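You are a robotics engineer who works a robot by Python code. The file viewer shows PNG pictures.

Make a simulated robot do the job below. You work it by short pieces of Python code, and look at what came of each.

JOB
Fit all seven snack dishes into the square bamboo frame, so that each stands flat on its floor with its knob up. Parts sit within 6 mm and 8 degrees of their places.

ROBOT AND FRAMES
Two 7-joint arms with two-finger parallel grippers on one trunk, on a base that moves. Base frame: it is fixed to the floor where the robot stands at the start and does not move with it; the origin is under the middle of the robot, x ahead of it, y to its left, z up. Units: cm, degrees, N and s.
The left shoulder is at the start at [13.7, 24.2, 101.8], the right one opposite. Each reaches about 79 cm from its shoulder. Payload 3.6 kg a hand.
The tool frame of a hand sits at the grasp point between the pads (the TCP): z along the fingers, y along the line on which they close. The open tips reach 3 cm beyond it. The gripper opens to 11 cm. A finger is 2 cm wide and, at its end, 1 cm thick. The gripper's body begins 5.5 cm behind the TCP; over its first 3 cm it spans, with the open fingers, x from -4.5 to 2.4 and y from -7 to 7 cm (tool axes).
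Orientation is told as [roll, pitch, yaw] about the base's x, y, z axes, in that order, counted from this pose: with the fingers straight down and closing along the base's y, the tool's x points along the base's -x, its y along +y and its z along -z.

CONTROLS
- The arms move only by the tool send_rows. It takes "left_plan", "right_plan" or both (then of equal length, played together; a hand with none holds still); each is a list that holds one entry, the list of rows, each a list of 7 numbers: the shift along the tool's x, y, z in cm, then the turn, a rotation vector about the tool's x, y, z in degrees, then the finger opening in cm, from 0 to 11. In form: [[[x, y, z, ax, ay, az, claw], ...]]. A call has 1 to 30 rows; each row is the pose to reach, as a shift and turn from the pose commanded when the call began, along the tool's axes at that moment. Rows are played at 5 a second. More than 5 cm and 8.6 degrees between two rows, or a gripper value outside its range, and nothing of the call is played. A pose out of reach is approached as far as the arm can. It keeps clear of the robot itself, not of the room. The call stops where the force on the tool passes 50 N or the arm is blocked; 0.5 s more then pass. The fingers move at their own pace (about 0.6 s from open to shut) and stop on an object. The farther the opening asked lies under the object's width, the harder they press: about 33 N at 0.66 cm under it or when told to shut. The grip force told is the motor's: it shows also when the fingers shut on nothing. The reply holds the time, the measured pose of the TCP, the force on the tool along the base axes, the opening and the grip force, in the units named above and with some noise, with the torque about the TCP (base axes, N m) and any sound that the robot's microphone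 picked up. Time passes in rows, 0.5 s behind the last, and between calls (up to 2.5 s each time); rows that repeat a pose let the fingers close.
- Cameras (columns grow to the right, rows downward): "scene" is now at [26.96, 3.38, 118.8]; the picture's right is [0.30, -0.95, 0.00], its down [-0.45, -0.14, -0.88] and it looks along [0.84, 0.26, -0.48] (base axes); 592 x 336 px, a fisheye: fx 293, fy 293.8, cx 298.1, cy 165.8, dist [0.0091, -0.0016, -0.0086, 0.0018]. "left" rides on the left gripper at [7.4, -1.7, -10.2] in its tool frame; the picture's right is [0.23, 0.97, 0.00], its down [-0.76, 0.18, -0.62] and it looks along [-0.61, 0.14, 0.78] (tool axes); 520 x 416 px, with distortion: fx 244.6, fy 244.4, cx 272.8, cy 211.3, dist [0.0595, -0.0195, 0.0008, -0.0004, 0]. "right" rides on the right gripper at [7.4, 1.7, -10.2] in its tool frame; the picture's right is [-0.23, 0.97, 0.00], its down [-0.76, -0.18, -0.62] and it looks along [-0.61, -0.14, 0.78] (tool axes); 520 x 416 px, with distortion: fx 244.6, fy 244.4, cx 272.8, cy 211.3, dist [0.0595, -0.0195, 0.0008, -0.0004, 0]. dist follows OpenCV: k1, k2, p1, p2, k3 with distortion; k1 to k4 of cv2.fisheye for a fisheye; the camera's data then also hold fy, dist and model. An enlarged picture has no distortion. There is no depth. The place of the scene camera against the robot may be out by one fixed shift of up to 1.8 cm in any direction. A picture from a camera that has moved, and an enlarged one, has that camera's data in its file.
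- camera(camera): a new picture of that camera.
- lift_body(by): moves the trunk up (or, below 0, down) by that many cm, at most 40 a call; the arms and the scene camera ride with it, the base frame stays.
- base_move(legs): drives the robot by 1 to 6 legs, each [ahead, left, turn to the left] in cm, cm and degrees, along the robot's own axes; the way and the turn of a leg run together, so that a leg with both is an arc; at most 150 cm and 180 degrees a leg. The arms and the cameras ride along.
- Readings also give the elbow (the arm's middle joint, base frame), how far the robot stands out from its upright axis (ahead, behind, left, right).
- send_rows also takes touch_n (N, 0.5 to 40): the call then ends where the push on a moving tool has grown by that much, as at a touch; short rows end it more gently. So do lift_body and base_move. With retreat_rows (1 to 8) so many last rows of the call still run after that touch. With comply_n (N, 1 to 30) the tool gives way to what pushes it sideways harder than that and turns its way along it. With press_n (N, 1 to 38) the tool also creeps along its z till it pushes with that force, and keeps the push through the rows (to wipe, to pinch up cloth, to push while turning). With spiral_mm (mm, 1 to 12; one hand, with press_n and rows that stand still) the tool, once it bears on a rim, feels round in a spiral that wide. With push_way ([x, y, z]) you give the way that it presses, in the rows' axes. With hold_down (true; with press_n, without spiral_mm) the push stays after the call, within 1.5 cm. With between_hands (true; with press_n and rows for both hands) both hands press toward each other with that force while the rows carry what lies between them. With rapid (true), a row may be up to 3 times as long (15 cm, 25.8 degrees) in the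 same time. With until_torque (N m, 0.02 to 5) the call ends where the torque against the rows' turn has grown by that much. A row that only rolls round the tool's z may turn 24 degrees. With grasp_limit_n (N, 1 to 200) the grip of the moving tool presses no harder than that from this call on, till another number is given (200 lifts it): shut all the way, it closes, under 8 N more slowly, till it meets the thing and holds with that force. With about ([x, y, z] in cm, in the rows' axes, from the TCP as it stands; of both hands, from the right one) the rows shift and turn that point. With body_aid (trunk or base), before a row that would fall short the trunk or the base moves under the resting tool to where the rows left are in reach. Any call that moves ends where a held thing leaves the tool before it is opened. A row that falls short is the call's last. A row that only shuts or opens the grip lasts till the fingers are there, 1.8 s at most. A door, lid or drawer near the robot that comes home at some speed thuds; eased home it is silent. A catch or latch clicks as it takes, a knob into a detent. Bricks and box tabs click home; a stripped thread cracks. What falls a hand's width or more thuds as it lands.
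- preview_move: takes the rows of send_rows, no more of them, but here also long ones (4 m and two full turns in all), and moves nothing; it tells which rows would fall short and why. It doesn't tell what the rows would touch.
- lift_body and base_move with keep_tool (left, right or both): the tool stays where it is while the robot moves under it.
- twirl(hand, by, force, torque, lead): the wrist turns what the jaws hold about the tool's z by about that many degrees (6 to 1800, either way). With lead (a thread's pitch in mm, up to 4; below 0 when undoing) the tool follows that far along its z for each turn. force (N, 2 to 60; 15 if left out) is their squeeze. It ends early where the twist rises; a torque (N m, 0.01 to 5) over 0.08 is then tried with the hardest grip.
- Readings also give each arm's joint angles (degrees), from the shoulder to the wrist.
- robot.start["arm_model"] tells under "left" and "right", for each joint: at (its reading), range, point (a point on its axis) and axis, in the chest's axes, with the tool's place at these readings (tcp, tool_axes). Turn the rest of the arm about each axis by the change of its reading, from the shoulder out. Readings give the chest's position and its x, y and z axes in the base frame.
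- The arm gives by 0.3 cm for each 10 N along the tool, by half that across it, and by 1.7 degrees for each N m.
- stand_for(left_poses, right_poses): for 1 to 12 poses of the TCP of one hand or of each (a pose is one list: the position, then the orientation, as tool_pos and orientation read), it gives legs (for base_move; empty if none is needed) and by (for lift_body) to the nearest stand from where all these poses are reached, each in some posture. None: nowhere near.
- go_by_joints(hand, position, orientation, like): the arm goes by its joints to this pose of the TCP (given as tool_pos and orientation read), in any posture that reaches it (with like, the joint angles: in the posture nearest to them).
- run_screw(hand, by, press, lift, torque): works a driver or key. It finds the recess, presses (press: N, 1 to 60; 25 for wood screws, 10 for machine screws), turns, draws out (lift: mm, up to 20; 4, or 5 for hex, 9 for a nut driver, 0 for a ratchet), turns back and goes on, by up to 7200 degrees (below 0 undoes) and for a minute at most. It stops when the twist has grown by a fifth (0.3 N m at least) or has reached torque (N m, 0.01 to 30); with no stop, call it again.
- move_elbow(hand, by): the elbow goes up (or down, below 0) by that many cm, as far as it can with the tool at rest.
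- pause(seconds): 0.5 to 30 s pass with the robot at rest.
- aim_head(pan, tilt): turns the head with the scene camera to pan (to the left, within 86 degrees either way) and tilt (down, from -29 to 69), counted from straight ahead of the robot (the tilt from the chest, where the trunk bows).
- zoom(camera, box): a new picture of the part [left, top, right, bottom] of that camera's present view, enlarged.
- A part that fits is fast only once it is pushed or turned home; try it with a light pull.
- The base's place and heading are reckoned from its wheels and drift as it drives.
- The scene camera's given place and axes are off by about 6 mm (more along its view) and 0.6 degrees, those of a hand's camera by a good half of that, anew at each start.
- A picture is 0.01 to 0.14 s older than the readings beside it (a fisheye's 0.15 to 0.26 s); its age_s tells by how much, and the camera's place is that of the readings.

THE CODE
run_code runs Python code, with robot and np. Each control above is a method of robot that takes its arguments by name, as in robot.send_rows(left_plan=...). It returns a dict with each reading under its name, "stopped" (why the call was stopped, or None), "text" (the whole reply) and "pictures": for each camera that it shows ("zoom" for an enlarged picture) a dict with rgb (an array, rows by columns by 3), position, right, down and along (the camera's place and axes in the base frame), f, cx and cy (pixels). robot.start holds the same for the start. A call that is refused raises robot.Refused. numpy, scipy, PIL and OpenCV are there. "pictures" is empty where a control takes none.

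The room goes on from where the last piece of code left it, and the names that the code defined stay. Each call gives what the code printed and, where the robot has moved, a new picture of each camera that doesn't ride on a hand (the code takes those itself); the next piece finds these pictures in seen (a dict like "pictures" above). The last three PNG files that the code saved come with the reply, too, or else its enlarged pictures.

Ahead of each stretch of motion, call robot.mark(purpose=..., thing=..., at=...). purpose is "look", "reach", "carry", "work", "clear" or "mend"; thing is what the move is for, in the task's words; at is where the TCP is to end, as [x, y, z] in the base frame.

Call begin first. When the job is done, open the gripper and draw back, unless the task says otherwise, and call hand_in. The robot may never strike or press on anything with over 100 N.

Request:
begin()

```text
The code runs in /workdir/runs/start0.
time_s: 0.0
left_tool_pos: [38.11, 43.18, 102.56]
left_orientation: [-0.1, 0.0, 0.2]
left_force: [0.4, 0.1, -0.1]
left_torque: [0.0, -0.04, -0.02]
left_grip_width: 11.01
left_grip_force: 0.1
left_joint angles: [38.6, 133.3, -10.3, 116.3, 163.7, -101.3, 43.8]
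left_elbow: [9.47, 47.04, 122.44]
right_tool_pos: [47.52, 1.02, 101.67]
right_orientation: [0.1, 0.1, -0.1]
right_force: [0.1, 0.5, 0.3]
right_torque: [-0.02, 0.0, 0.0]
right_grip_width: 11.02
right_grip_force: 0.0
right_joint angles: [143.1, 10.3, -95.7, 91.3, -92.1, 109.8, -136.0]
right_elbow: [39.73, -27.25, 118.88]
trunk travel left (down, up): [-13.8, 62.5]
robot x, y, heading: [0.15, 0.06, -0.1]
stands out: [53.4, 27.0, 54.5, 32.6]
chest position: [11.83, 0.04, 102.47]
chest axes: [[0.9444, -0.0001, -0.3288], [0.0, 1.0, -0.0002], [0.3288, 0.0002, 0.9444]]
head pan, tilt: [17.4, 28.4]
at 0 s; pictures: scene
```

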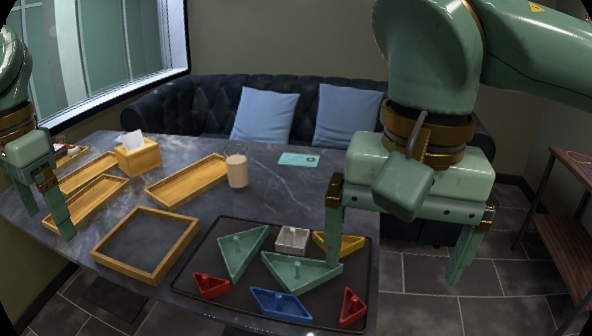

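```python
import numpy as np, cv2
from PIL import Image
print(robot.start.keys())
p=robot.start['pictures']['scene']
print({k:v for k,v in p.items() if k!='rgb'})
print(robot.start['arm_model'])
z1=robot.zoom(camera='scene',box=[160,195,390,336])
z2=robot.zoom(camera='scene',box=[70,185,220,300])
z3=robot.camera(camera='right')
for z in (z1,z2): print({k:(v if k!='rgb' else v.shape) for k,v in z['pictures']['zoom'].items()})
Image.fromarray(z1['pictures']['zoom']['rgb']).save('a.png')
Image.fromarray(z2['pictures']['zoom']['rgb']).save('b.png')
Image.fromarray(z3['pictures']['right']['rgb']).save('c.png')
```

```text
dict_keys(['stopped', 'text', 'time_s', 'left_tool_pos', 'left_orientation', 'left_force', 'left_torque', 'left_grip_width', 'left_grip_force', 'left_joint angles', 'left_elbow', 'right_tool_pos', 'right_orientation', 'right_force', 'right_torque', 'right_grip_width', 'right_grip_force', 'right_joint angles', 'right_elbow', 'trunk travel left (down, up)', 'robot x, y, heading', 'stands out', 'chest position', 'chest axes', 'head pan, tilt', 'pictures', 'arm_model'])
{'position': array([ 26.96,   3.38, 118.8 ]), 'right': array([ 0.2997, -0.954 ,  0.    ]), 'down': array([-0.4542, -0.1427, -0.8794]), 'along': array([ 0.839 ,  0.2636, -0.4761]), 'f': 293.0, 'cx': 298.1, 'cy': 165.8, 'fy': 293.8, 'dist': array([ 0.0091, -0.0016, -0.0086,  0.0018]), 'model': 'fisheye', 'age_s': 0.163}
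{'left': {'at': [38.62, 133.29, -10.29, 116.29, 163.75, -101.34, 43.81], 'range': [[-66.0, 170.0], [-23.0, 147.0], [-147.0, 147.0], [2.0, 144.0], [-164.0, 164.0], [-164.0, 164.0], [-172.0, 172.0]], 'point': [[1.93, 17.35, 0.01], [1.93, 24.15, 0.02], [-2.08, 30.96, 5.03], [-8.96, 47.21, 18.22], [-0.22, 47.32, 22.34], [18.42, 43.16, 26.7], [20.23, 43.16, 21.51]], 'axis': [[0.0001, -1.0, -0.0002], [0.7809, -0.0001, 0.6247], [0.4284, -0.7277, -0.5356], [0.3078, 0.6748, -0.6707], [-0.9514, 0.2125, -0.2228], [-0.7298, -0.626, 0.2747], [-0.3293, -0.0007, 0.9442]], 'slides': [False, False, False, False, False, False, False], 'tcp': [24.67, 43.17, 8.76], 'tool_axes': [[-0.9442, -0.0012, -0.3293], [-0.0014, 1.0, 0.0003], [0.3293, 0.0007, -0.9442]]}, 'right': {'at': [143.11, 10.27, -95.69, 91.34, -92.09, 109.84, -136.01], 'range': [[-66.0, 170.0], [-23.0, 147.0], [-147.0, 147.0], [2.0, 144.0], [-164.0, 164.0], [-164.0, 164.0], [-172.0, 172.0]], 'point': [[1.93, -17.39, 0.01], [1.93, -24.19, 0.01], [7.46, -25.86, 7.38], [20.89, -26.9, 24.81], [24.2, -18.29, 27.7], [27.57, 0.96, 28.96], [29.37, 0.96, 23.77]], 'axis': [[0.0001, -1.0, -0.0002], [0.8001, 0.0002, -0.5998], [0.5902, -0.1784, 0.7873], [-0.7856, 0.0973, 0.611], [0.1718, 0.983, 0.0642], [-0.4037, 0.6231, -0.6699], [0.3284, 0.0, -0.9445]], 'slides': [False, False, False, False, False, False, False], 'tcp': [33.81, 0.96, 11.02], 'tool_axes': [[-0.9445, 0.0003, -0.3284], [0.0003, 1.0, 0.0], [0.3284, 0.0, -0.9445]]}}
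{'position': array([ 26.96,   3.38, 118.8 ]), 'right': array([ 0.2997, -0.954 ,  0.    ]), 'down': array([-0.4542, -0.1427, -0.8794]), 'along': array([ 0.839 ,  0.2636, -0.4761]), 'f': 624.1, 'cx': 362.6, 'cy': 41.6, 'age_s': 0.163, 'rgb': (592, 592, 3)}
{'position': array([ 26.96,   3.38, 118.8 ]), 'right': array([ 0.2997, -0.954 ,  0.    ]), 'down': array([-0.4542, -0.1427, -0.8794]), 'along': array([ 0.839 ,  0.2636, -0.4761]), 'f': 727.2, 'cx': 790.7, 'cy': 39.5, 'age_s': 0.163, 'rgb': (592, 592, 3)}
at 0 s; pictures: a.png, b.png, c.png
```

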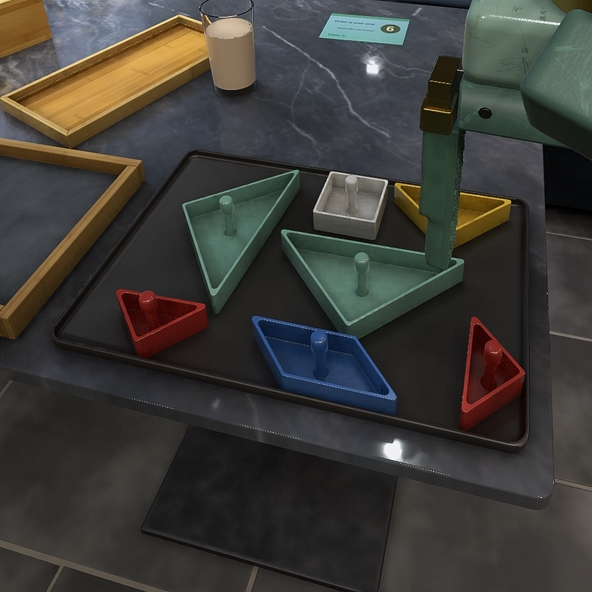

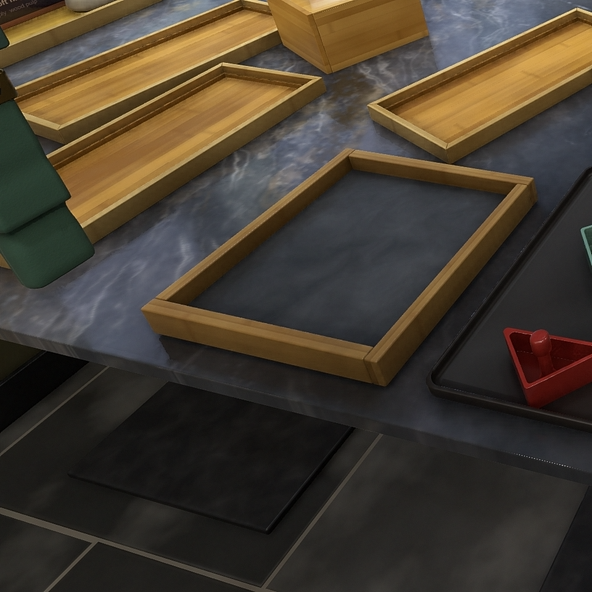

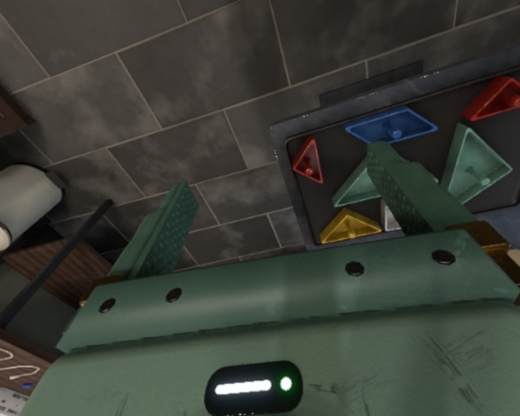

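```python
P={}
def zoom(name,cam,box,save=None):
    r=robot.zoom(camera=cam,box=box); p=r['pictures']['zoom']; P[name]=p
    Image.fromarray(p['rgb']).save(save or (name+'.png')); return p
def cam(name,c,save=True):
    r=robot.camera(camera=c); p=r['pictures'][c]; P[name]=p
    if save: Image.fromarray(p['rgb']).save(name+'.png')
    return p
P['s1']=z1['pictures']['zoom'];P['s2']=z2['pictures']['zoom'];P['r0']=z3['pictures']['right']
cam('l0','left')
zoom('r1','right',[270,50,520,260])
for n in ['l0','r0','r1']: print({k:(v if k!='rgb' else v.shape) for k,v in P[n].items()})
```

```text
{'position': array([ 30.83,  41.44, 112.65]), 'right': array([-0.2286,  0.9735, -0.0012]), 'down': array([0.761 , 0.1795, 0.6234]), 'along': array([ 0.6071,  0.1416, -0.7818]), 'f': 244.6, 'cx': 272.8, 'cy': 211.3, 'fy': 244.4, 'dist': array([ 0.0595, -0.0195,  0.0008, -0.0004,  0.    ]), 'model': 'radial', 'age_s': 0.042, 'rgb': (416, 520, 3)}
{'position': array([ 40.09,   2.72, 111.7 ]), 'right': array([ 0.2271,  0.9739, -0.0022]), 'down': array([ 0.7622, -0.1762,  0.6229]), 'along': array([ 0.6062, -0.1432, -0.7823]), 'f': 244.6, 'cx': 272.8, 'cy': 211.3, 'fy': 244.4, 'dist': array([ 0.0595, -0.0195,  0.0008, -0.0004,  0.    ]), 'model': 'radial', 'age_s': 0.02, 'rgb': (416, 520, 3)}
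{'position': array([ 40.09,   2.72, 111.7 ]), 'right': array([ 0.2271,  0.9739, -0.0022]), 'down': array([ 0.7622, -0.1762,  0.6229]), 'along': array([ 0.6062, -0.1432, -0.7823]), 'f': 493.3, 'cx': 22.7, 'cy': 319.1, 'age_s': 0.02, 'rgb': (417, 520, 3)}
at 0 s; pictures: l0.png, r1.png
```

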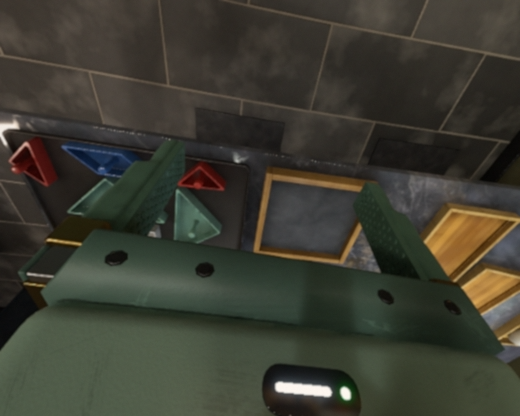

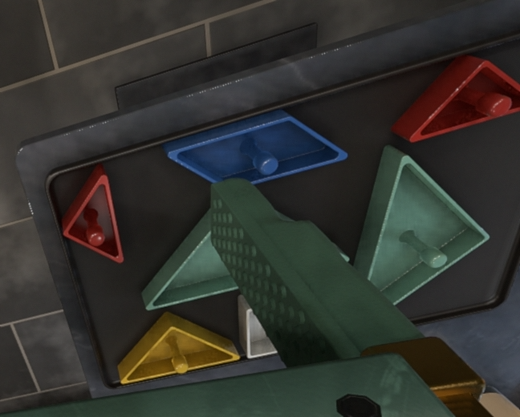

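```python
def ray(p,u,v):
    fx=p['f']; fy=p.get('fy',fx)
    if 'dist' in p and p.get('model')=='fisheye':
        K=np.array([[fx,0,p['cx']],[0,fy,p['cy']],[0,0,1]])
        x,y=cv2.fisheye.undistortPoints(np.array([[[u,v]]],float),K,np.array(p['dist'],float))[0,0]
    elif 'dist' in p:
        K=np.array([[fx,0,p['cx']],[0,fy,p['cy']],[0,0,1]])
        x,y=cv2.undistortPoints(np.array([[[u,v]]],float),K,np.array(p['dist'],float))[0,0]
    else:
        x=(u-p['cx'])/fx; y=(v-p['cy'])/fy
    d=x*np.array(p['right'])+y*np.array(p['down'])+np.array(p['along'])
    return np.array(p['position'],float), d/np.linalg.norm(d)
def onz(p,u,v,z):
    o,d=ray(p,u,v); return o+d*(z-o[2])/d[2]
def proj(p,X):
    X=np.atleast_2d(np.array(X,float))-p['position']
    c=np.stack([X@p['right'],X@p['down'],X@p['along']],1)
    x=c[:,0]/c[:,2]; y=c[:,1]/c[:,2]
    fx=p['f']; fy=p.get('fy',fx)
    if 'dist' in p and p.get('model')=='fisheye':
        r=np.hypot(x,y); t=np.arctan(r); k=p['dist']
        td=t*(1+k[0]*t**2+k[1]*t**4+k[2]*t**6+k[3]*t**8); s=td/np.maximum(r,1e-9); x=x*s;y=y*s
    elif 'dist' in p:
        k1,k2,p1,p2,k3=p['dist']; r2=x*x+y*y; s=1+k1*r2+k2*r2**2+k3*r2**3
        x,y=x*s+2*p1*x*y+p2*(r2+2*x*x), y*s+p1*(r2+2*y*y)+2*p2*x*y
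    return np.stack([x*fx+p['cx'],y*fy+p['cy']],1)
def tri(obs):
    A=np.zeros((3,3));b=np.zeros(3);R=[]
    for n,u,v in obs:
        o,d=ray(P[n],u,v); M=np.eye(3)-np.outer(d,d); A+=M;b+=M@o;R.append((o,M))
    X=np.linalg.solve(A,b); return X.round(2),[round(float(np.linalg.norm(M@(X-o))),2) for o,M in R]
zoom('l1','left',[245,155,385,275])
zoom('l2','left',[155,150,275,255])
zoom('s3','scene',[85,195,205,295])
```

```text
at 0 s; pictures: l1.png, l2.png, s3.png
```

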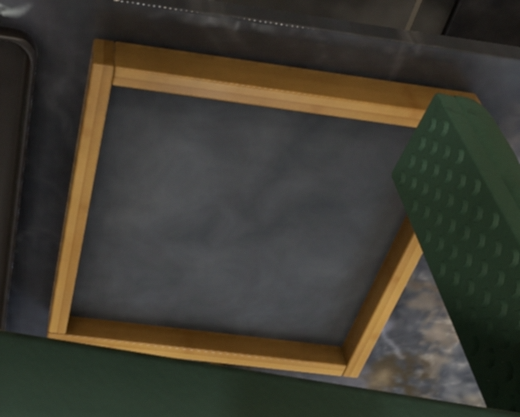

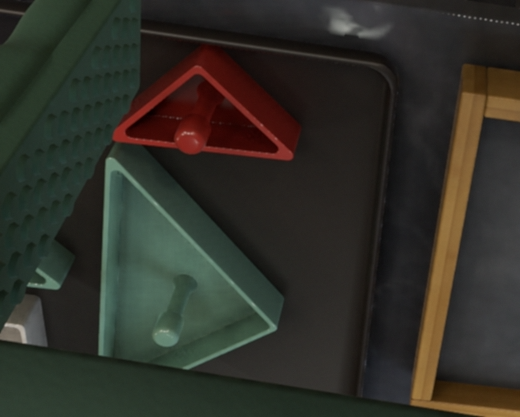

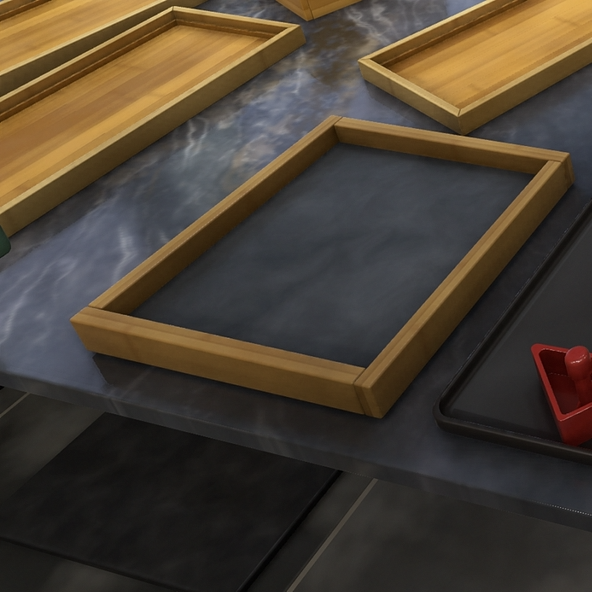

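```python
print('frame NR',tri([('s3',364,369),('l1',113,79)]))
print('frame FR',tri([('s3',553,160),('l1',68,333)]))
print('frame FL',tri([('s3',335,124),('l1',346,364)]))
print('frame FL floor',tri([('s3',338,143),('l1',340,345)]))
print('frame NR outer bottom',tri([('s3',381,419),('l1',94,39)]))
print('red L knob',tri([('s1',148,296),('l2',190,136),('r1',497,104)]))
print('green L knob',tri([('s1',226,200),('l2',165,336),('r1',438,260)]))
print('blue knob',tri([('s1',319,336),('r1',266,165)]))
print('red R knob',tri([('s1',493,345),('r1',96,238)]))
print('green L corner',tri([('s1',182,204),('l2',278,328),('r1',490,237)]))
print('red L corner',tri([('s1',116,290),('l2',294,158)]))
print('red L corner2',tri([('s1',207,305),('l2',113,139),('r1',409,141)]))
zoom('s4','scene',[185,215,285,315])
zoom('s5','scene',[240,236,340,336])
zoom('s6','scene',[290,220,390,336])
```

```text
frame NR (array([54.99, 47.07, 69.85]), [0.59, 0.59])
frame FR (array([76.38, 48.64, 69.65]), [0.85, 0.85])
frame FL (array([74.62, 69.48, 69.89]), [0.88, 0.88])
frame FL floor (array([74.11, 69.13, 68.41]), [0.98, 0.98])
frame NR outer bottom (array([54.09, 45.72, 66.99]), [0.73, 0.73])
red L knob (array([57.63, 33.32, 73.54]), [0.95, 0.41, 0.65])
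green L knob (array([70.67, 32.61, 73.81]), [1.2, 0.55, 0.72])
blue knob (array([58.67, 17.6 , 72.84]), [0.73, 0.73])
red R knob (array([64.93,  3.65, 68.67]), [0.57, 0.57])
green L corner (array([70.96, 38.4 , 71.46]), [1.25, 0.57, 0.74])
red L corner (array([59.6 , 38.04, 70.24]), [0.77, 0.77])
red L corner2 (array([60.09, 29.16, 71.33]), [1.15, 0.52, 0.75])
at 0 s; pictures: s4.png, s5.png, s6.png
```

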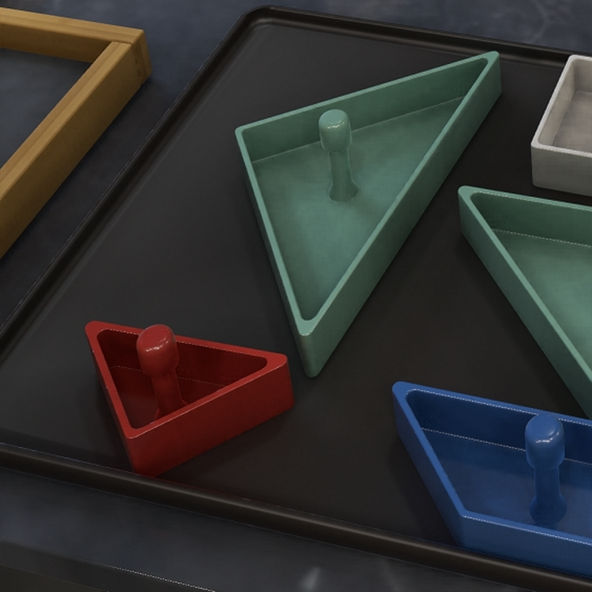

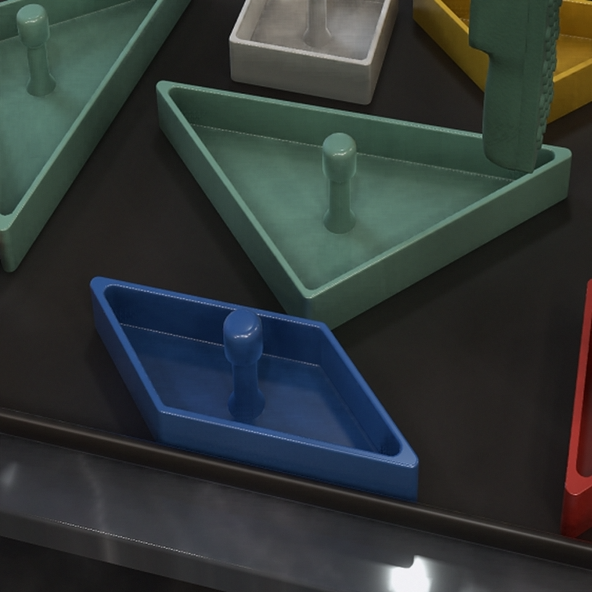

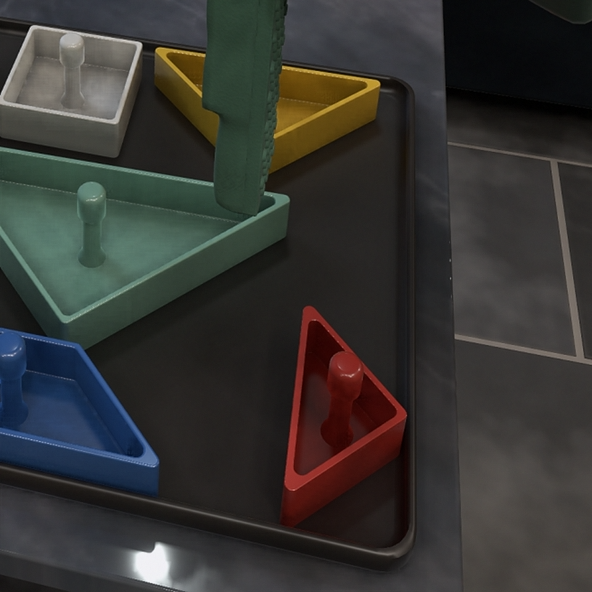

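```python
from scipy.optimize import least_squares
from scipy.spatial.transform import Rotation as Rot
obs=[[('s3',364,369),('l1',113,79)],[('s3',553,160),('l1',68,333)],[('s3',335,124),('l1',346,364)],[('s3',338,143),('l1',340,345)],[('s3',381,419),('l1',94,39)],
[('s1',148,296),('l2',190,136),('r1',497,104)],[('s1',226,200),('l2',165,336),('r1',438,260)],[('s1',319,336),('r1',266,165)],[('s1',493,345),('r1',96,238)],
[('s1',182,204),('l2',278,328),('r1',490,237)],[('s1',116,290),('l2',294,158)],[('s1',207,305),('l2',113,139),('r1',409,141)],
[('s1',251,317),('r1',347,157)],[('s1',396,399),('r1',167,155)],[('s1',394,183),('r1',241,359)],[('s1',511,200),('r1',120,383)],[('s1',464,260),('r1',146,309)],[('s1',474,317),('r1',122,263)],[('s1',524,374),('r1',63,234)]]
def adj(p,d):
    q=dict(p); R=Rot.from_rotvec(np.radians(d[3:])).as_matrix()
    q['position']=np.array(p['position'])+d[:3]
    for k in('right','down','along'): q[k]=R@p[k]
    return q
X0=np.array([tri(o)[0] for o in obs])
def res(x):
    D={'s':x[0:6],'l':x[6:12],'r':x[12:18]}; X=x[18:].reshape(-1,3); r=[]
    for o,Xi in zip(obs,X):
        for n,u,v in o: r+=list((proj(adj(P[n],D[n[0]]),Xi)[0]-[u,v])/1.5)
    r+=list(x[0:3]/1.2)+list(x[3:6]/0.4)+list(x[6:9]/.25)+list(x[9:12]/.25)+list(x[12:15]/.25)+list(x[15:18]/.25)
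    return np.array(r)
s=least_squares(res,np.r_[np.zeros(18),X0.ravel()])
print(s.x[:18].reshape(3,6).round(2), s.cost); print(s.x[18:].reshape(-1,3).round(2))
Ds0=s.x[:6]
def ortho(p,z,x0,x1,y0,y1,ppc=12):
    xs=x1-(np.arange(int((x1-x0)*ppc))+.5)/ppc; ys=y1-(np.arange(int((y1-y0)*ppc))+.5)/ppc
    XX,YY=np.meshgrid(xs,ys,indexing='ij')
    uv=proj(p,np.stack([XX.ravel(),YY.ravel(),np.full(XX.size,z)],1)).reshape(*XX.shape,2).astype(np.float32)
    return cv2.remap(p['rgb'],uv[...,0],uv[...,1],cv2.INTER_CUBIC)
def grid(im,x0,x1,y0,y1,ppc,step=10):
    im=im.copy()
    for x in range(int(np.ceil(x0/step)*step),int(x1)+1,step):
        r=int((x1-x)*ppc); cv2.line(im,(0,r),(12,r),(255,255,0),1); cv2.putText(im,str(x),(14,r+4),0,0.4,(255,255,0))
        for y in range(int(np.ceil(y0/step)*step),int(y1)+1,step):
            cv2.drawMarker(im,(int((y1-y)*ppc),r),(255,255,0),cv2.MARKER_CROSS,5)
    for y in range(int(np.ceil(y0/step)*step),int(y1)+1,step):
        c=int((y1-y)*ppc); cv2.putText(im,str(y),(c-8,12),0,0.4,(255,255,0))
    return im
zoom('s7','scene',[70,150,390,336])
Image.fromarray(grid(ortho(adj(P['s7'],Ds0),71.5,45,95,-10,80,12),45,95,-10,80,12)).save('o.png')
P['s0']=robot.start['pictures']['scene']
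Image.fromarray(grid(ortho(adj(P['s0'],Ds0),68.5,20,150,-20,180,5),20,150,-20,180,5)).save('o2.png')
Image.fromarray(grid(ortho(adj(P['s0'],Ds0),0,20,150,-20,180,5),20,150,-20,180,5)).save('o3.png')
```

```text
[[ 0.13  0.72  1.    0.23 -0.47 -0.06]
 [-0.05 -0.02  0.02 -0.05  0.09  0.04]
 [ 0.05 -0.01 -0.06 -0.05  0.08 -0.05]] 8.018474724072478
[[54.26 46.77 72.2 ]
 [75.32 48.46 71.62]
 [73.29 68.41 72.21]
 [72.78 68.05 70.81]
 [53.39 45.49 69.45]
 [57.57 33.49 74.22]
 [70.6  32.8  74.48]
 [58.45 17.69 74.31]
 [61.32  3.96 75.12]
 [70.88 38.54 72.15]
 [58.93 38.17 72.28]
 [60.03 29.38 72.09]
 [60.79 25.4  71.04]
 [57.18 10.81 71.19]
 [82.36 17.67 71.11]
 [83.77  4.22 70.72]
 [72.51  7.86 71.75]
 [67.22  6.07 70.55]
 [62.78  1.15 70.65]]
at 0 s; pictures: o.png, o2.png, o3.png
```

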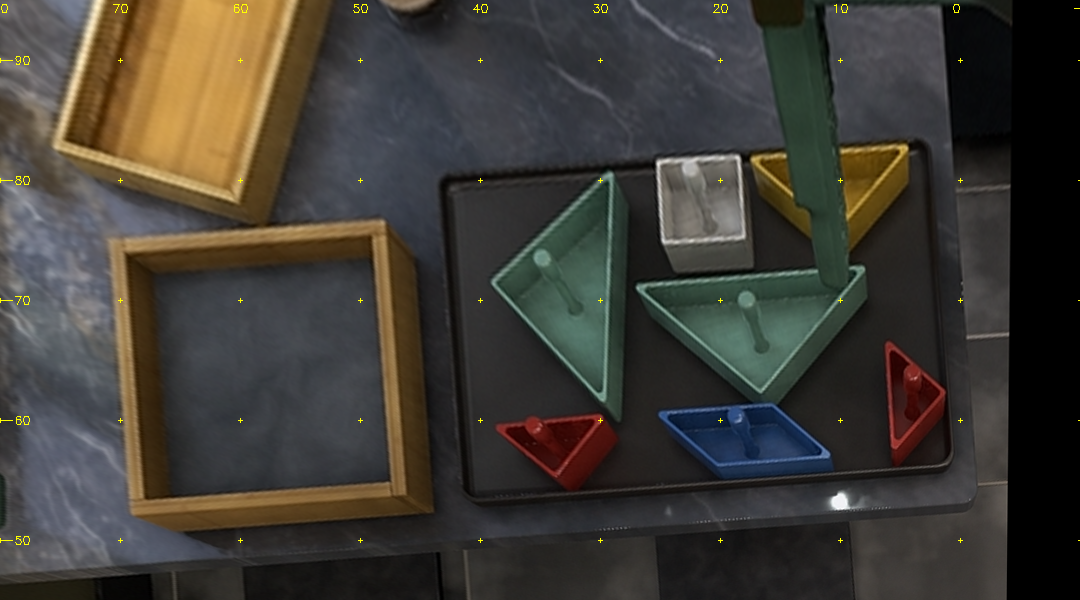

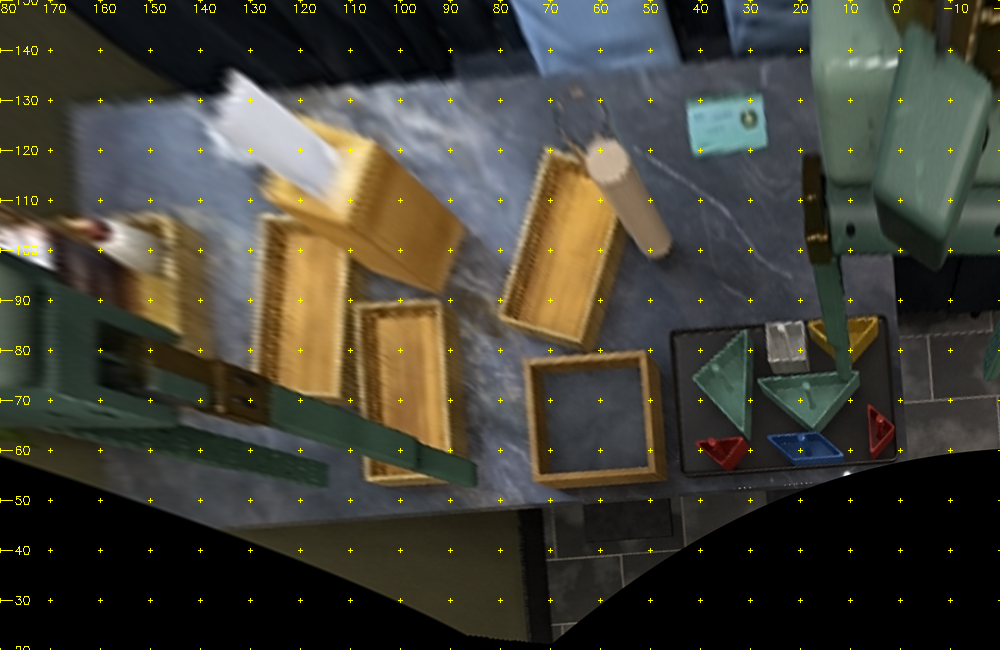

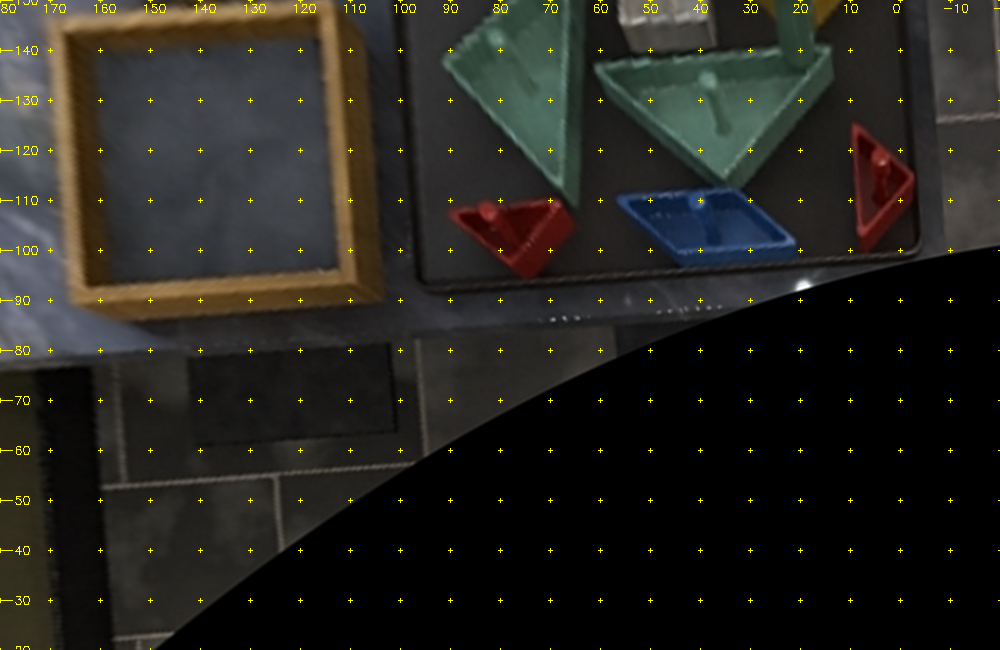

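```python
R0=np.diag([-1.,1,-1])
def Rori(o): return Rot.from_euler('xyz',o,degrees=True).as_matrix()@R0
AM=robot.start['arm_model']
def fk(side,q,chest_p,chest_ax):
    m=AM[side]; R=np.eye(3); t=np.zeros(3); pts=[]
    for i in range(7):
        a=np.array(m['axis'][i]);a=a/np.linalg.norm(a);p=np.array(m['point'][i])
        pts.append(R@p+t)
        Ri=Rot.from_rotvec(a*np.radians(q[i]-m['at'][i])).as_matrix(); ti=p-Ri@p
        t=R@ti+t; R=R@Ri
    C=np.array(chest_ax).T
    return C@(R@np.array(m['tcp'])+t)+chest_p, C@R@np.array(m['tool_axes']).T, np.array(pts)@C.T+chest_p
st=robot.start
print(fk('left',st['left_joint angles'],np.array(st['chest position']),st['chest axes']))
pts=[(70.5,32.8,0),(67.5,16.8,0),(78,21,-30),(79.5,10.5,10),(57.5,33.5,-45),(58.4,17.7,0),(62,4,-60),(68.6,66.3,45),(57,64,-35),(71,58,0),(64,63,15),(65,51,0)]
print(robot.stand_for(left_poses=[[x,y,75.5,0,0,w] for x,y,w in pts])['text'])
def ik(side,pos,yaw,q0,cp,ca):
    Rt=Rori([0,0,yaw]); rg=np.array(AM[side]['range'])
    def f(q):
        p,R,_=fk(side,q,cp,ca)
        return np.r_[p-pos,np.degrees(Rot.from_matrix(R@Rt.T).as_rotvec()),0.003*(q-q0)]
    s=least_squares(f,np.clip(q0,rg[:,0]+1,rg[:,1]-1),bounds=(rg[:,0],rg[:,1])); return s.x,np.linalg.norm(s.fun[:6])
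for b in [(18,10)]:
    cp=np.array(st['chest position'])+[b[0],b[1],0]
    for x,y,w in pts:
        q,e=ik('left',np.array([x,y,75.5]),w,np.array(st['left_joint angles']),cp,st['chest axes'])
        print(b,(x,y,w),q.round(0),round(e,2),fk('left',q,cp,st['chest axes'])[2][3].round(0))
```

```text
(array([ 38.01470373,  43.21809786, 102.61017804]), array([[-9.99976143e-01, -1.35077456e-03,  5.66450921e-04],
       [-1.29835529e-03,  9.99999583e-01,  1.04523678e-03],
       [-5.67026989e-04,  1.11055436e-03, -9.99976000e-01]]), array([[ 13.65598   ,  17.389809  , 101.84139   ],
       [ 13.65927077,  24.189811  , 101.84947278],
       [ 11.52123049,  31.00009415, 107.89991015],
       [  9.36485805,  47.25121581, 122.61849434],
       [ 18.9741677 ,  47.36143766, 123.62999718],
       [ 38.01033336,  43.2015397 , 121.60770935],
       [ 38.01338313,  43.20343734, 116.1111457 ]]))
legs: [[30.0, 7.5, 0.0]]
by: 10.0
(18, 10) (70.5, 32.8, 0) [-41. 147.  34. 109. 121. -56.  72.] 0.0 [ 56.  50. 113.]
(18, 10) (67.5, 16.8, 0) [-66. 147.  73. 115. 113. -87. 107.] 5.03 [ 59.  49. 103.]
(18, 10) (78, 21, -30) [-66. 147.  72.  96. 118. -87.  58.] 5.46 [ 59.  49. 103.]
(18, 10) (79.5, 10.5, 10) [-66. 147.  76. 102. 117. -87. 104.] 14.54 [ 59.  49. 103.]
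(18, 10) (57.5, 33.5, -45) [-33. 139.  27. 138.  97. -54.  54.] 0.0 [ 53.  54. 115.]
(18, 10) (58.4, 17.7, 0) [-66. 147.  71. 130. 108. -88. 123.] 3.27 [ 59.  49. 103.]
(18, 10) (62, 4, -60) [-66. 147.  76. 126. 112. -88.  58.] 16.03 [ 59.  49. 103.]
(18, 10) (68.6, 66.3, 45) [-27. 126.  -2.  81. 149. -56.  48.] 0.0 [ 47.  60. 112.]
(18, 10) (57, 64, -35) [ 33. 106. -43. 109. 117. -69.  -8.] 0.0 [ 32.  65. 109.]
(18, 10) (71, 58, 0) [-30. 129.   8.  90. 139. -56.  22.] 0.0 [ 49.  58. 113.]
(18, 10) (64, 63, 15) [  35.   84.  -24.   98.  114. -100.   56.] 0.0 [35. 65. 98.]
(18, 10) (65, 51, 0) [-20. 125.   6. 113. 119. -54.  46.] 0.0 [ 45.  60. 114.]
at 0 s; pictures: scene
```

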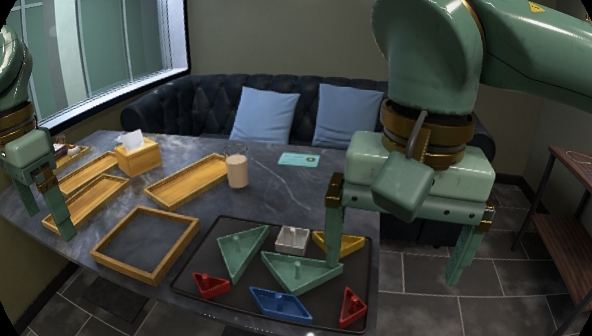

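```python
def ik2(side,pos,yaw,q0,cp,ca):
    Rt=Rori([0,0,yaw]); rg=np.array(AM[side]['range']); mid=rg.mean(1); half=(rg[:,1]-rg[:,0])/2
    def f(q):
        p,R,_=fk(side,q,cp,ca)
        return np.r_[p-pos,np.degrees(Rot.from_matrix(R@Rt.T).as_rotvec()),0.001*(q-q0),0.2*((q-mid)/half)**6]
    s=least_squares(f,np.clip(q0,rg[:,0]+1,rg[:,1]-1),bounds=(rg[:,0],rg[:,1])); return s.x,np.linalg.norm(s.fun[:6])
for side,b in [('right',(20,52,0)),('right',(20,60,0)),('left',(20,8,0)),('left',(20,2,0))]:
    cp=np.array(st['chest position'])+b
    print(side,b)
    for x,y,w in pts:
        q,e=ik2(side,np.array([x,y,75.5]),w,np.array(st['right_joint angles'])*([1,1,1,1,-1,-1,-1] if side=='left' else 1),cp,st['chest axes'])
        print('  ',(x,y,w),q.round(0),round(e,2),fk(side,q,cp,st['chest axes'])[2][3].round(0))
print(robot.stand_for(right_poses=[[x,y,75.5,0,0,w] for x,y,w in pts])['text'])
```

```text
right (20, 52, 0)
   (70.5, 32.8, 0) [ 115.   44. -111.  113. -118.   86. -136.] 0.0 [ 58.   8. 103.]
   (67.5, 16.8, 0) [ 120.   71. -117.  117. -120.   87. -160.] 0.0 [ 46.  -1. 103.]
   (78, 21, -30) [ 113.   52. -108.   93. -115.   88. -135.] 0.0 [ 55.   5. 102.]
   (79.5, 10.5, 10) [ 136.   50. -147.   95.  -93.   62. -172.] 6.12 [ 54.   5. 109.]
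   (57.5, 33.5, -45) [ 110.   51. -109.  141. -132.   93.  -71.] 0.01 [ 56.   5. 101.]
   (58.4, 17.7, 0) [ 111.   85. -109.  137. -131.   93. -155.] 0.0 [ 39.  -3. 101.]
   (62, 4, -60) [ 106.   93. -101.  114. -123.   92. -126.] 0.0 [ 35.  -3. 101.]
   (68.6, 66.3, 45) [ 112.  -16. -108.   70. -107.   87. -166.] 0.0 [ 63.  39. 102.]
   (57, 64, -35) [ 106.  -10. -101.   98. -124.   96.  -65.] 0.0 [ 64.  36. 100.]
   (71, 58, 0) [ 111.   -0. -106.   84. -113.   89. -123.] 0.0 [ 65.  31. 102.]
   (64, 63, 15) [ 109.   -8. -104.   89. -116.   91. -126.] 0.0 [ 64.  35. 101.]
   (65, 51, 0) [ 113.   13. -107.  109. -117.   87. -110.] 0.0 [ 65.  23. 103.]
right (20, 60, 0)
   (70.5, 32.8, 0) [ 117.   56. -114.  114. -118.   86. -148.] 0.0 [ 53.  11. 103.]
   (67.5, 16.8, 0) [ 145.   74. -147.  110. -111.   79. -172.] 0.25 [ 43.   6. 106.]
   (78, 21, -30) [ 114.   59. -111.   88. -112.   88. -148.] 0.0 [ 52.  11. 102.]
   (79.5, 10.5, 10) [ 135.   57. -147.   96. -100.   62. -172.] 11.12 [ 51.  11. 108.]
   (57.5, 33.5, -45) [ 108.   70. -108.  142. -133.   94.  -90.] 0.01 [ 47.   7. 101.]
   (58.4, 17.7, 0) [  65.   96.  -64.  128. -124.   87. -171.] 0.0 [ 34.   5. 103.]
   (62, 4, -60) [ 104.   95.  -99.   99. -119.   91. -142.] 0.0 [ 34.   5. 101.]
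   (68.6, 66.3, 45) [ 118.   -2. -114.   89. -102.   79. -160.] 0.0 [ 65.  40. 106.]
   (57, 64, -35) [ 110.    3. -105.  115. -122.   90.  -59.] 0.0 [ 65.  37. 102.]
   (71, 58, 0) [ 113.   14. -108.   97. -114.   87. -123.] 0.0 [ 65.  31. 103.]
   (64, 63, 15) [ 113.    6. -108.  105. -115.   86. -122.] 0.0 [ 65.  35. 103.]
   (65, 51, 0) [ 113.   28. -109.  119. -121.   87. -115.] 0.0 [ 62.  23. 103.]
left (20, 8, 0)
   (70.5, 32.8, 0) [104.  55. -97. 114. 112. -97.  90.] 0.0 [ 54.  56. 100.]
   (67.5, 16.8, 0) [105.  29. -99. 113. 112. -97. 115.] 0.0 [62. 45. 99.]
   (78, 21, -30) [ 100.   29.  -90.   91.  114. -103.   64.] 0.0 [62. 45. 97.]
   (79.5, 10.5, 10) [ 100.   11.  -90.   75.  115. -104.  107.] 0.0 [64. 35. 97.]
   (57.5, 33.5, -45) [ 102.   69. -101.  142.  104.  -98.   60.] 0.01 [ 48.  60. 100.]
   (58.4, 17.7, 0) [ 108.   31. -105.  132.  107.  -94.  131.] 0.0 [ 62.  46. 101.]
   (62, 4, -60) [ 101.    6.  -96.  106.  113. -104.   74.] 0.0 [65. 33. 97.]
   (68.6, 66.3, 45) [105.  82. -98.  81. 119. -92.  71.] 0.0 [ 41.  63. 101.]
   (57, 64, -35) [ 113.  104. -107.  108.  113.  -93.   -3.] 0.0 [ 29.  63. 101.]
   (71, 58, 0) [104.  78. -97.  92. 116. -93.  42.] 0.0 [ 43.  62. 101.]
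   (64, 63, 15) [ 108.   91. -102.   98.  115.  -92.   49.] 0.0 [ 36.  63. 101.]
   (65, 51, 0) [ 106.   84. -101.  115.  112.  -93.   59.] 0.0 [ 39.  63. 101.]
left (20, 2, 0)
   (70.5, 32.8, 0) [104.  63. -97. 113. 112. -96.  79.] 0.0 [ 50.  53. 100.]
   (67.5, 16.8, 0) [105.  40. -99. 118. 111. -97. 109.] 0.0 [59. 44. 99.]
   (78, 21, -30) [ 100.   38.  -90.   94.  114. -102.   58.] 0.0 [60. 43. 98.]
   (79.5, 10.5, 10) [ 101.   21.  -91.   82.  115. -102.  104.] 0.0 [64. 34. 97.]
   (57.5, 33.5, -45) [ 103.   81. -102.  140.  104.  -95.   44.] 0.0 [ 41.  57. 100.]
   (58.4, 17.7, 0) [ 106.   45. -104.  138.  106.  -97.  124.] 0.0 [ 58.  46. 100.]
   (62, 4, -60) [ 102.   17.  -97.  116.  112. -102.   72.] 0.0 [64. 33. 98.]
   (68.6, 66.3, 45) [101.  79. -94.  65. 122. -93.  58.] 0.0 [ 42.  56. 100.]
   (57, 64, -35) [ 115.  103. -108.   95.  116.  -93.  -15.] 0.0 [ 30.  57. 101.]
   (71, 58, 0) [102.  78. -95.  80. 118. -93.  30.] 0.0 [ 43.  56. 100.]
   (64, 63, 15) [ 108.   90. -102.   85.  118.  -91.   37.] 0.0 [ 36.  57. 101.]
   (65, 51, 0) [ 107.   88. -101.  106.  113.  -92.   46.] 0.0 [ 38.  57. 101.]
legs: [[15.0, 52.5, 0.0], [0.0, 0.0, 15.0]]
by: 0.0
at 0 s; pictures: scene
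```

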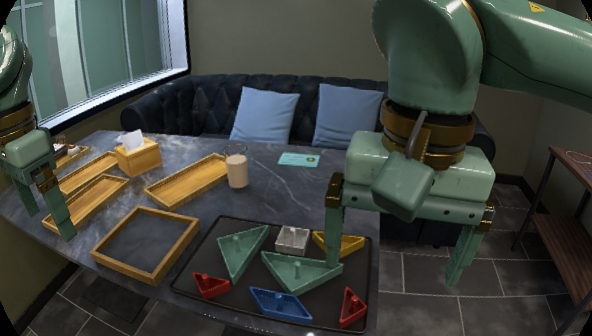

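```python
robot.mark(purpose='reach',thing='snack dishes',at=[65.5,53,101.7])
r=robot.base_move(legs=[[18,52,0]]); print(r['text'])
robot.mark(purpose='look',thing='snack dishes and bamboo frame',at=r['right_tool_pos'])
r=robot.aim_head(pan=-25,tilt=60); print(r['text'])
cam('R0','right');cam('L0','left')
```

```text
time_s: 3.5
left_tool_pos: [55.89, 96.57, 102.51]
left_orientation: [0.0, 0.1, 0.7]
left_force: [-0.1, 0.3, -0.7]
left_torque: [0.0, 0.03, 0.01]
left_grip_width: 11.01
left_grip_force: 0.1
left_joint angles: [38.5, 133.3, -10.2, 116.3, 163.8, -101.3, 43.8]
left_elbow: [26.97, 100.27, 122.44]
right_tool_pos: [65.48, 54.41, 101.69]
right_orientation: [-0.1, 0.2, 0.5]
right_force: [0.1, 0.9, 0.6]
right_torque: [-0.04, 0.02, 0.0]
right_grip_width: 11.02
right_grip_force: 0.1
right_joint angles: [143.1, 10.3, -95.7, 91.4, -92.1, 109.9, -136.0]
right_elbow: [58.24, 26.53, 119.08]
trunk travel left (down, up): [-13.8, 62.5]
robot x, y, heading: [18.2, 53.35, 0.4]
stands out: [53.4, 29.1, 54.5, 32.6]
chest position: [29.96, 53.19, 102.38]
chest axes: [[0.9443, 0.0082, -0.329], [-0.0089, 1.0, -0.0006], [0.329, 0.0035, 0.9443]]
head pan, tilt: [17.4, 28.4]
time_s: 4.9
left_tool_pos: [55.87, 96.5, 102.66]
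left_orientation: [0.0, 0.0, 0.7]
left_force: [-0.3, 0.2, -0.4]
left_torque: [-0.02, 0.02, -0.01]
left_grip_width: 11.01
left_grip_force: 0.1
left_joint angles: [38.5, 133.3, -10.2, 116.3, 163.8, -101.3, 43.8]
left_elbow: [26.97, 100.27, 122.44]
right_tool_pos: [65.5, 54.34, 101.77]
right_orientation: [0.0, 0.2, 0.5]
right_force: [0.4, 0.0, 0.4]
right_torque: [0.01, 0.0, 0.0]
right_grip_width: 11.02
right_grip_force: 0.1
right_joint angles: [143.1, 10.3, -95.7, 91.4, -92.1, 109.9, -136.0]
right_elbow: [58.24, 26.53, 119.08]
trunk travel left (down, up): [-13.8, 62.5]
robot x, y, heading: [18.19, 53.32, 0.4]
stands out: [53.4, 29.1, 54.5, 32.6]
chest position: [29.93, 53.14, 102.48]
chest axes: [[0.9444, 0.0083, -0.3288], [-0.0088, 1.0, -0.0002], [0.3288, 0.0031, 0.9444]]
head pan, tilt: [-24.9, 59.9]
at 5 s; pictures: scene, R0.png, L0.png
```

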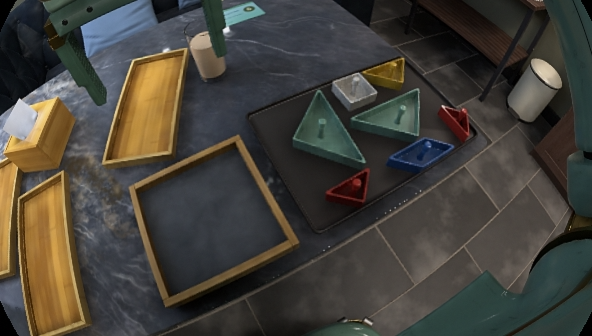

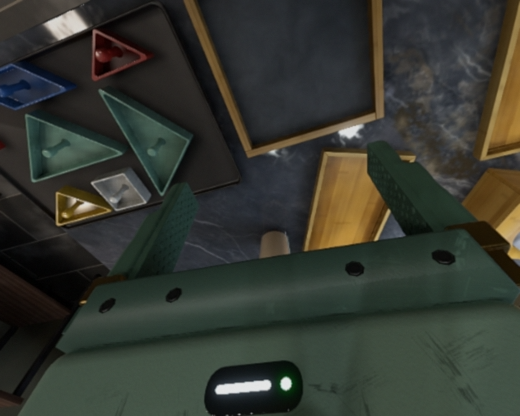

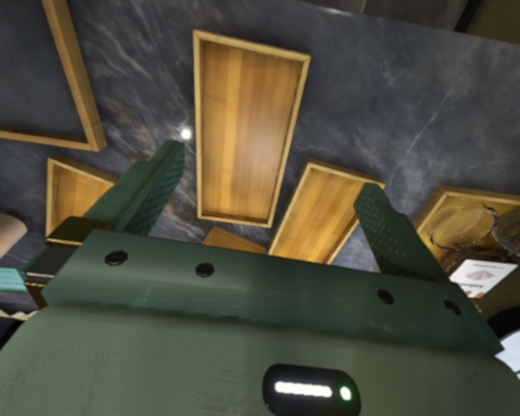

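```python
S0=r
zoom('Sf','scene',[120,128,306,314])
zoom('Sa','scene',[280,80,380,180])
zoom('Sb','scene',[325,45,425,145])
```

```text
at 5 s; pictures: Sf.png, Sa.png, Sb.png
```

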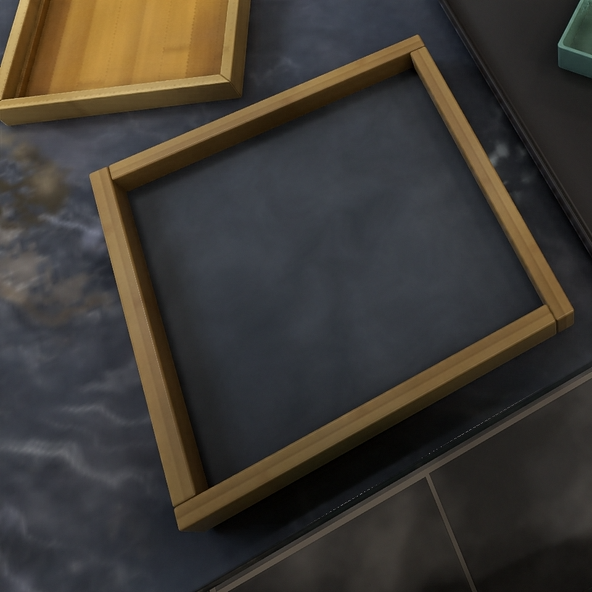

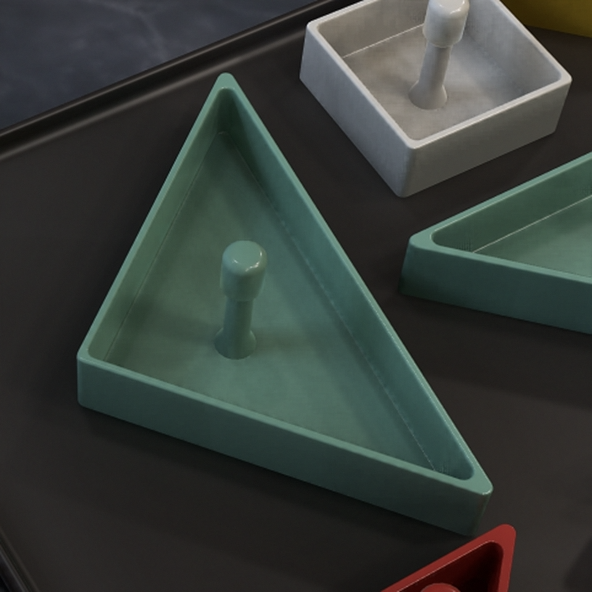

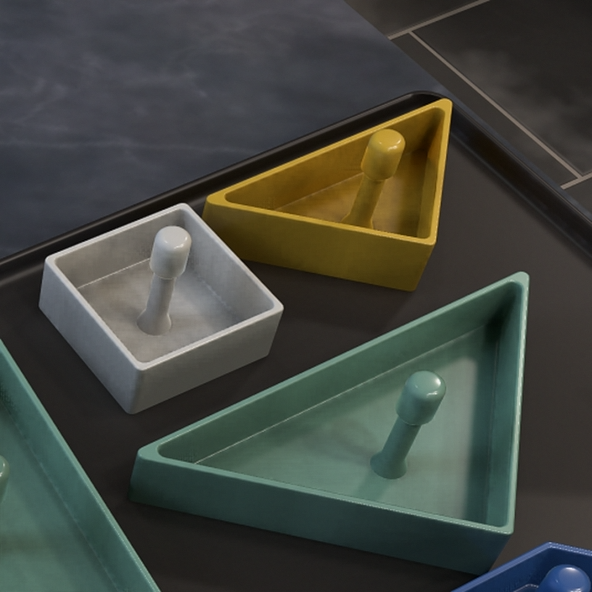

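```python
zoom('Sc','scene',[380,88,480,188])
zoom('Sd','scene',[300,135,400,235])
zoom('Rf','right',[175,0,395,176])
```

```text
at 5 s; pictures: Sc.png, Sd.png, Rf.png
```

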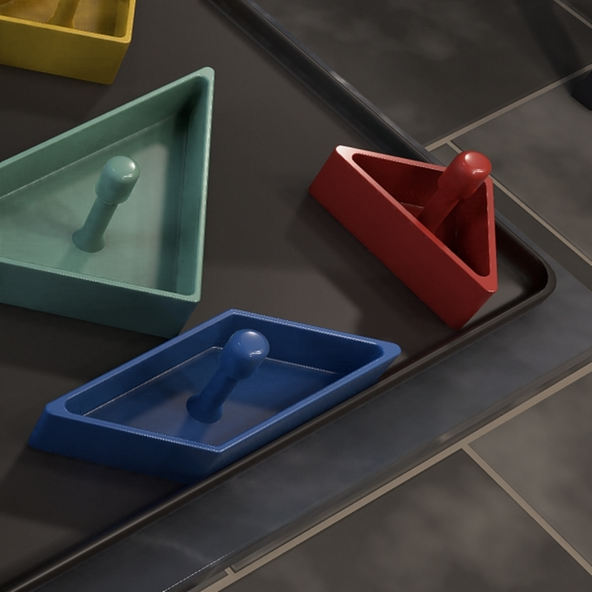

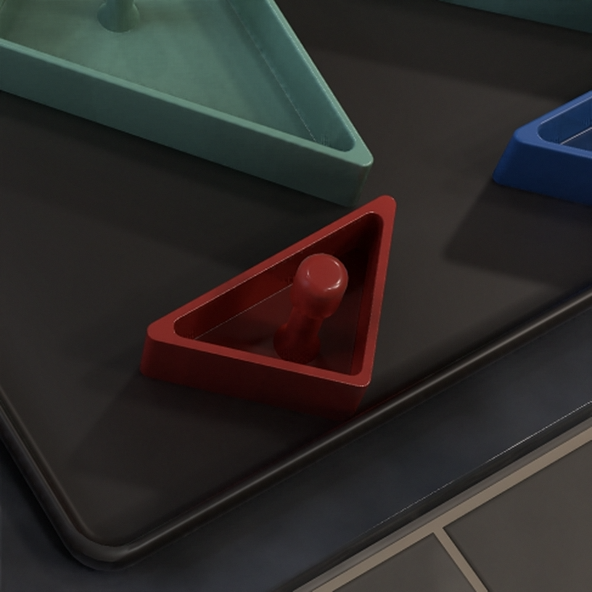

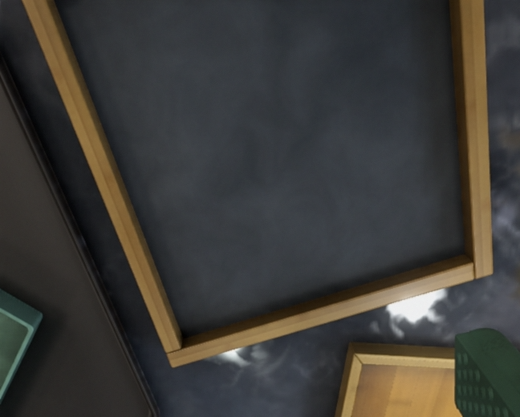

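```python
zoom('Ra','right',[10,78,205,234])
zoom('Rb','right',[0,5,160,133])
zoom('Lf','left',[0,0,200,160])
for n in ['Sf','Sa','Sb','Sc','Sd','R0','Rf','Ra','Rb','Lf']: print(n,{k:(v if k!='rgb' else v.shape) for k,v in P[n].items()})
```

```text
Sf {'position': array([ 41.5 ,  49.91, 113.43]), 'right': array([-4.131e-01, -9.107e-01,  4.000e-04]), 'down': array([-0.788 ,  0.3572, -0.5014]), 'along': array([ 0.4565, -0.2075, -0.8652]), 'f': 738.2, 'cx': 570.0, 'cy': 113.8, 'age_s': 0.174, 'rgb': (592, 592, 3)}
Sa {'position': array([ 41.5 ,  49.91, 113.43]), 'right': array([-4.131e-01, -9.107e-01,  4.000e-04]), 'down': array([-0.788 ,  0.3572, -0.5014]), 'along': array([ 0.4565, -0.2075, -0.8652]), 'f': 1650.1, 'cx': 104.5, 'cy': 509.6, 'age_s': 0.174, 'rgb': (592, 592, 3)}
Sb {'position': array([ 41.5 ,  49.91, 113.43]), 'right': array([-4.131e-01, -9.107e-01,  4.000e-04]), 'down': array([-0.788 ,  0.3572, -0.5014]), 'along': array([ 0.4565, -0.2075, -0.8652]), 'f': 1482.2, 'cx': -136.6, 'cy': 694.1, 'age_s': 0.174, 'rgb': (592, 592, 3)}
Sc {'position': array([ 41.5 ,  49.91, 113.43]), 'right': array([-4.131e-01, -9.107e-01,  4.000e-04]), 'down': array([-0.788 ,  0.3572, -0.5014]), 'along': array([ 0.4565, -0.2075, -0.8652]), 'f': 1327.7, 'cx': -381.6, 'cy': 445.6, 'age_s': 0.174, 'rgb': (592, 592, 3)}
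Sd {'position': array([ 41.5 ,  49.91, 113.43]), 'right': array([-4.131e-01, -9.107e-01,  4.000e-04]), 'down': array([-0.788 ,  0.3572, -0.5014]), 'along': array([ 0.4565, -0.2075, -0.8652]), 'f': 1633.9, 'cx': -11.2, 'cy': 180.9, 'age_s': 0.174, 'rgb': (592, 592, 3)}
R0 {'position': array([ 58.07,  56.09, 111.76]), 'right': array([2.177e-01, 9.761e-01, 2.000e-04]), 'down': array([ 0.7648, -0.1707,  0.6212]), 'along': array([ 0.6063, -0.135 , -0.7836]), 'f': 244.6, 'cx': 272.8, 'cy': 211.3, 'fy': 244.4, 'dist': array([ 0.0595, -0.0195,  0.0008, -0.0004,  0.    ]), 'model': 'radial', 'age_s': 0.031, 'rgb': (416, 520, 3)}
Rf {'position': array([ 58.07,  56.09, 111.76]), 'right': array([2.177e-01, 9.761e-01, 2.000e-04]), 'down': array([ 0.7648, -0.1707,  0.6212]), 'along': array([ 0.6063, -0.135 , -0.7836]), 'f': 585.1, 'cx': 231.6, 'cy': 495.7, 'age_s': 0.031, 'rgb': (417, 520, 3)}
Ra {'position': array([ 58.07,  56.09, 111.76]), 'right': array([2.177e-01, 9.761e-01, 2.000e-04]), 'down': array([ 0.7648, -0.1707,  0.6212]), 'along': array([ 0.6063, -0.135 , -0.7836]), 'f': 664.2, 'cx': 692.5, 'cy': 355.9, 'age_s': 0.031, 'rgb': (417, 520, 3)}
Rb {'position': array([ 58.07,  56.09, 111.76]), 'right': array([2.177e-01, 9.761e-01, 2.000e-04]), 'down': array([ 0.7648, -0.1707,  0.6212]), 'along': array([ 0.6063, -0.135 , -0.7836]), 'f': 821.7, 'cx': 881.5, 'cy': 670.0, 'age_s': 0.031, 'rgb': (417, 520, 3)}
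Lf {'position': array([ 48.43,  94.73, 112.76]), 'right': array([-2.378e-01,  9.713e-01,  1.000e-04]), 'down': array([0.7605, 0.1861, 0.622 ]), 'along': array([ 0.6042,  0.148 , -0.7829]), 'f': 657.2, 'cx': 705.5, 'cy': 550.0, 'age_s': 0.02, 'rgb': (417, 520, 3)}
at 5 s; pictures: Ra.png, Rb.png, Lf.png
```

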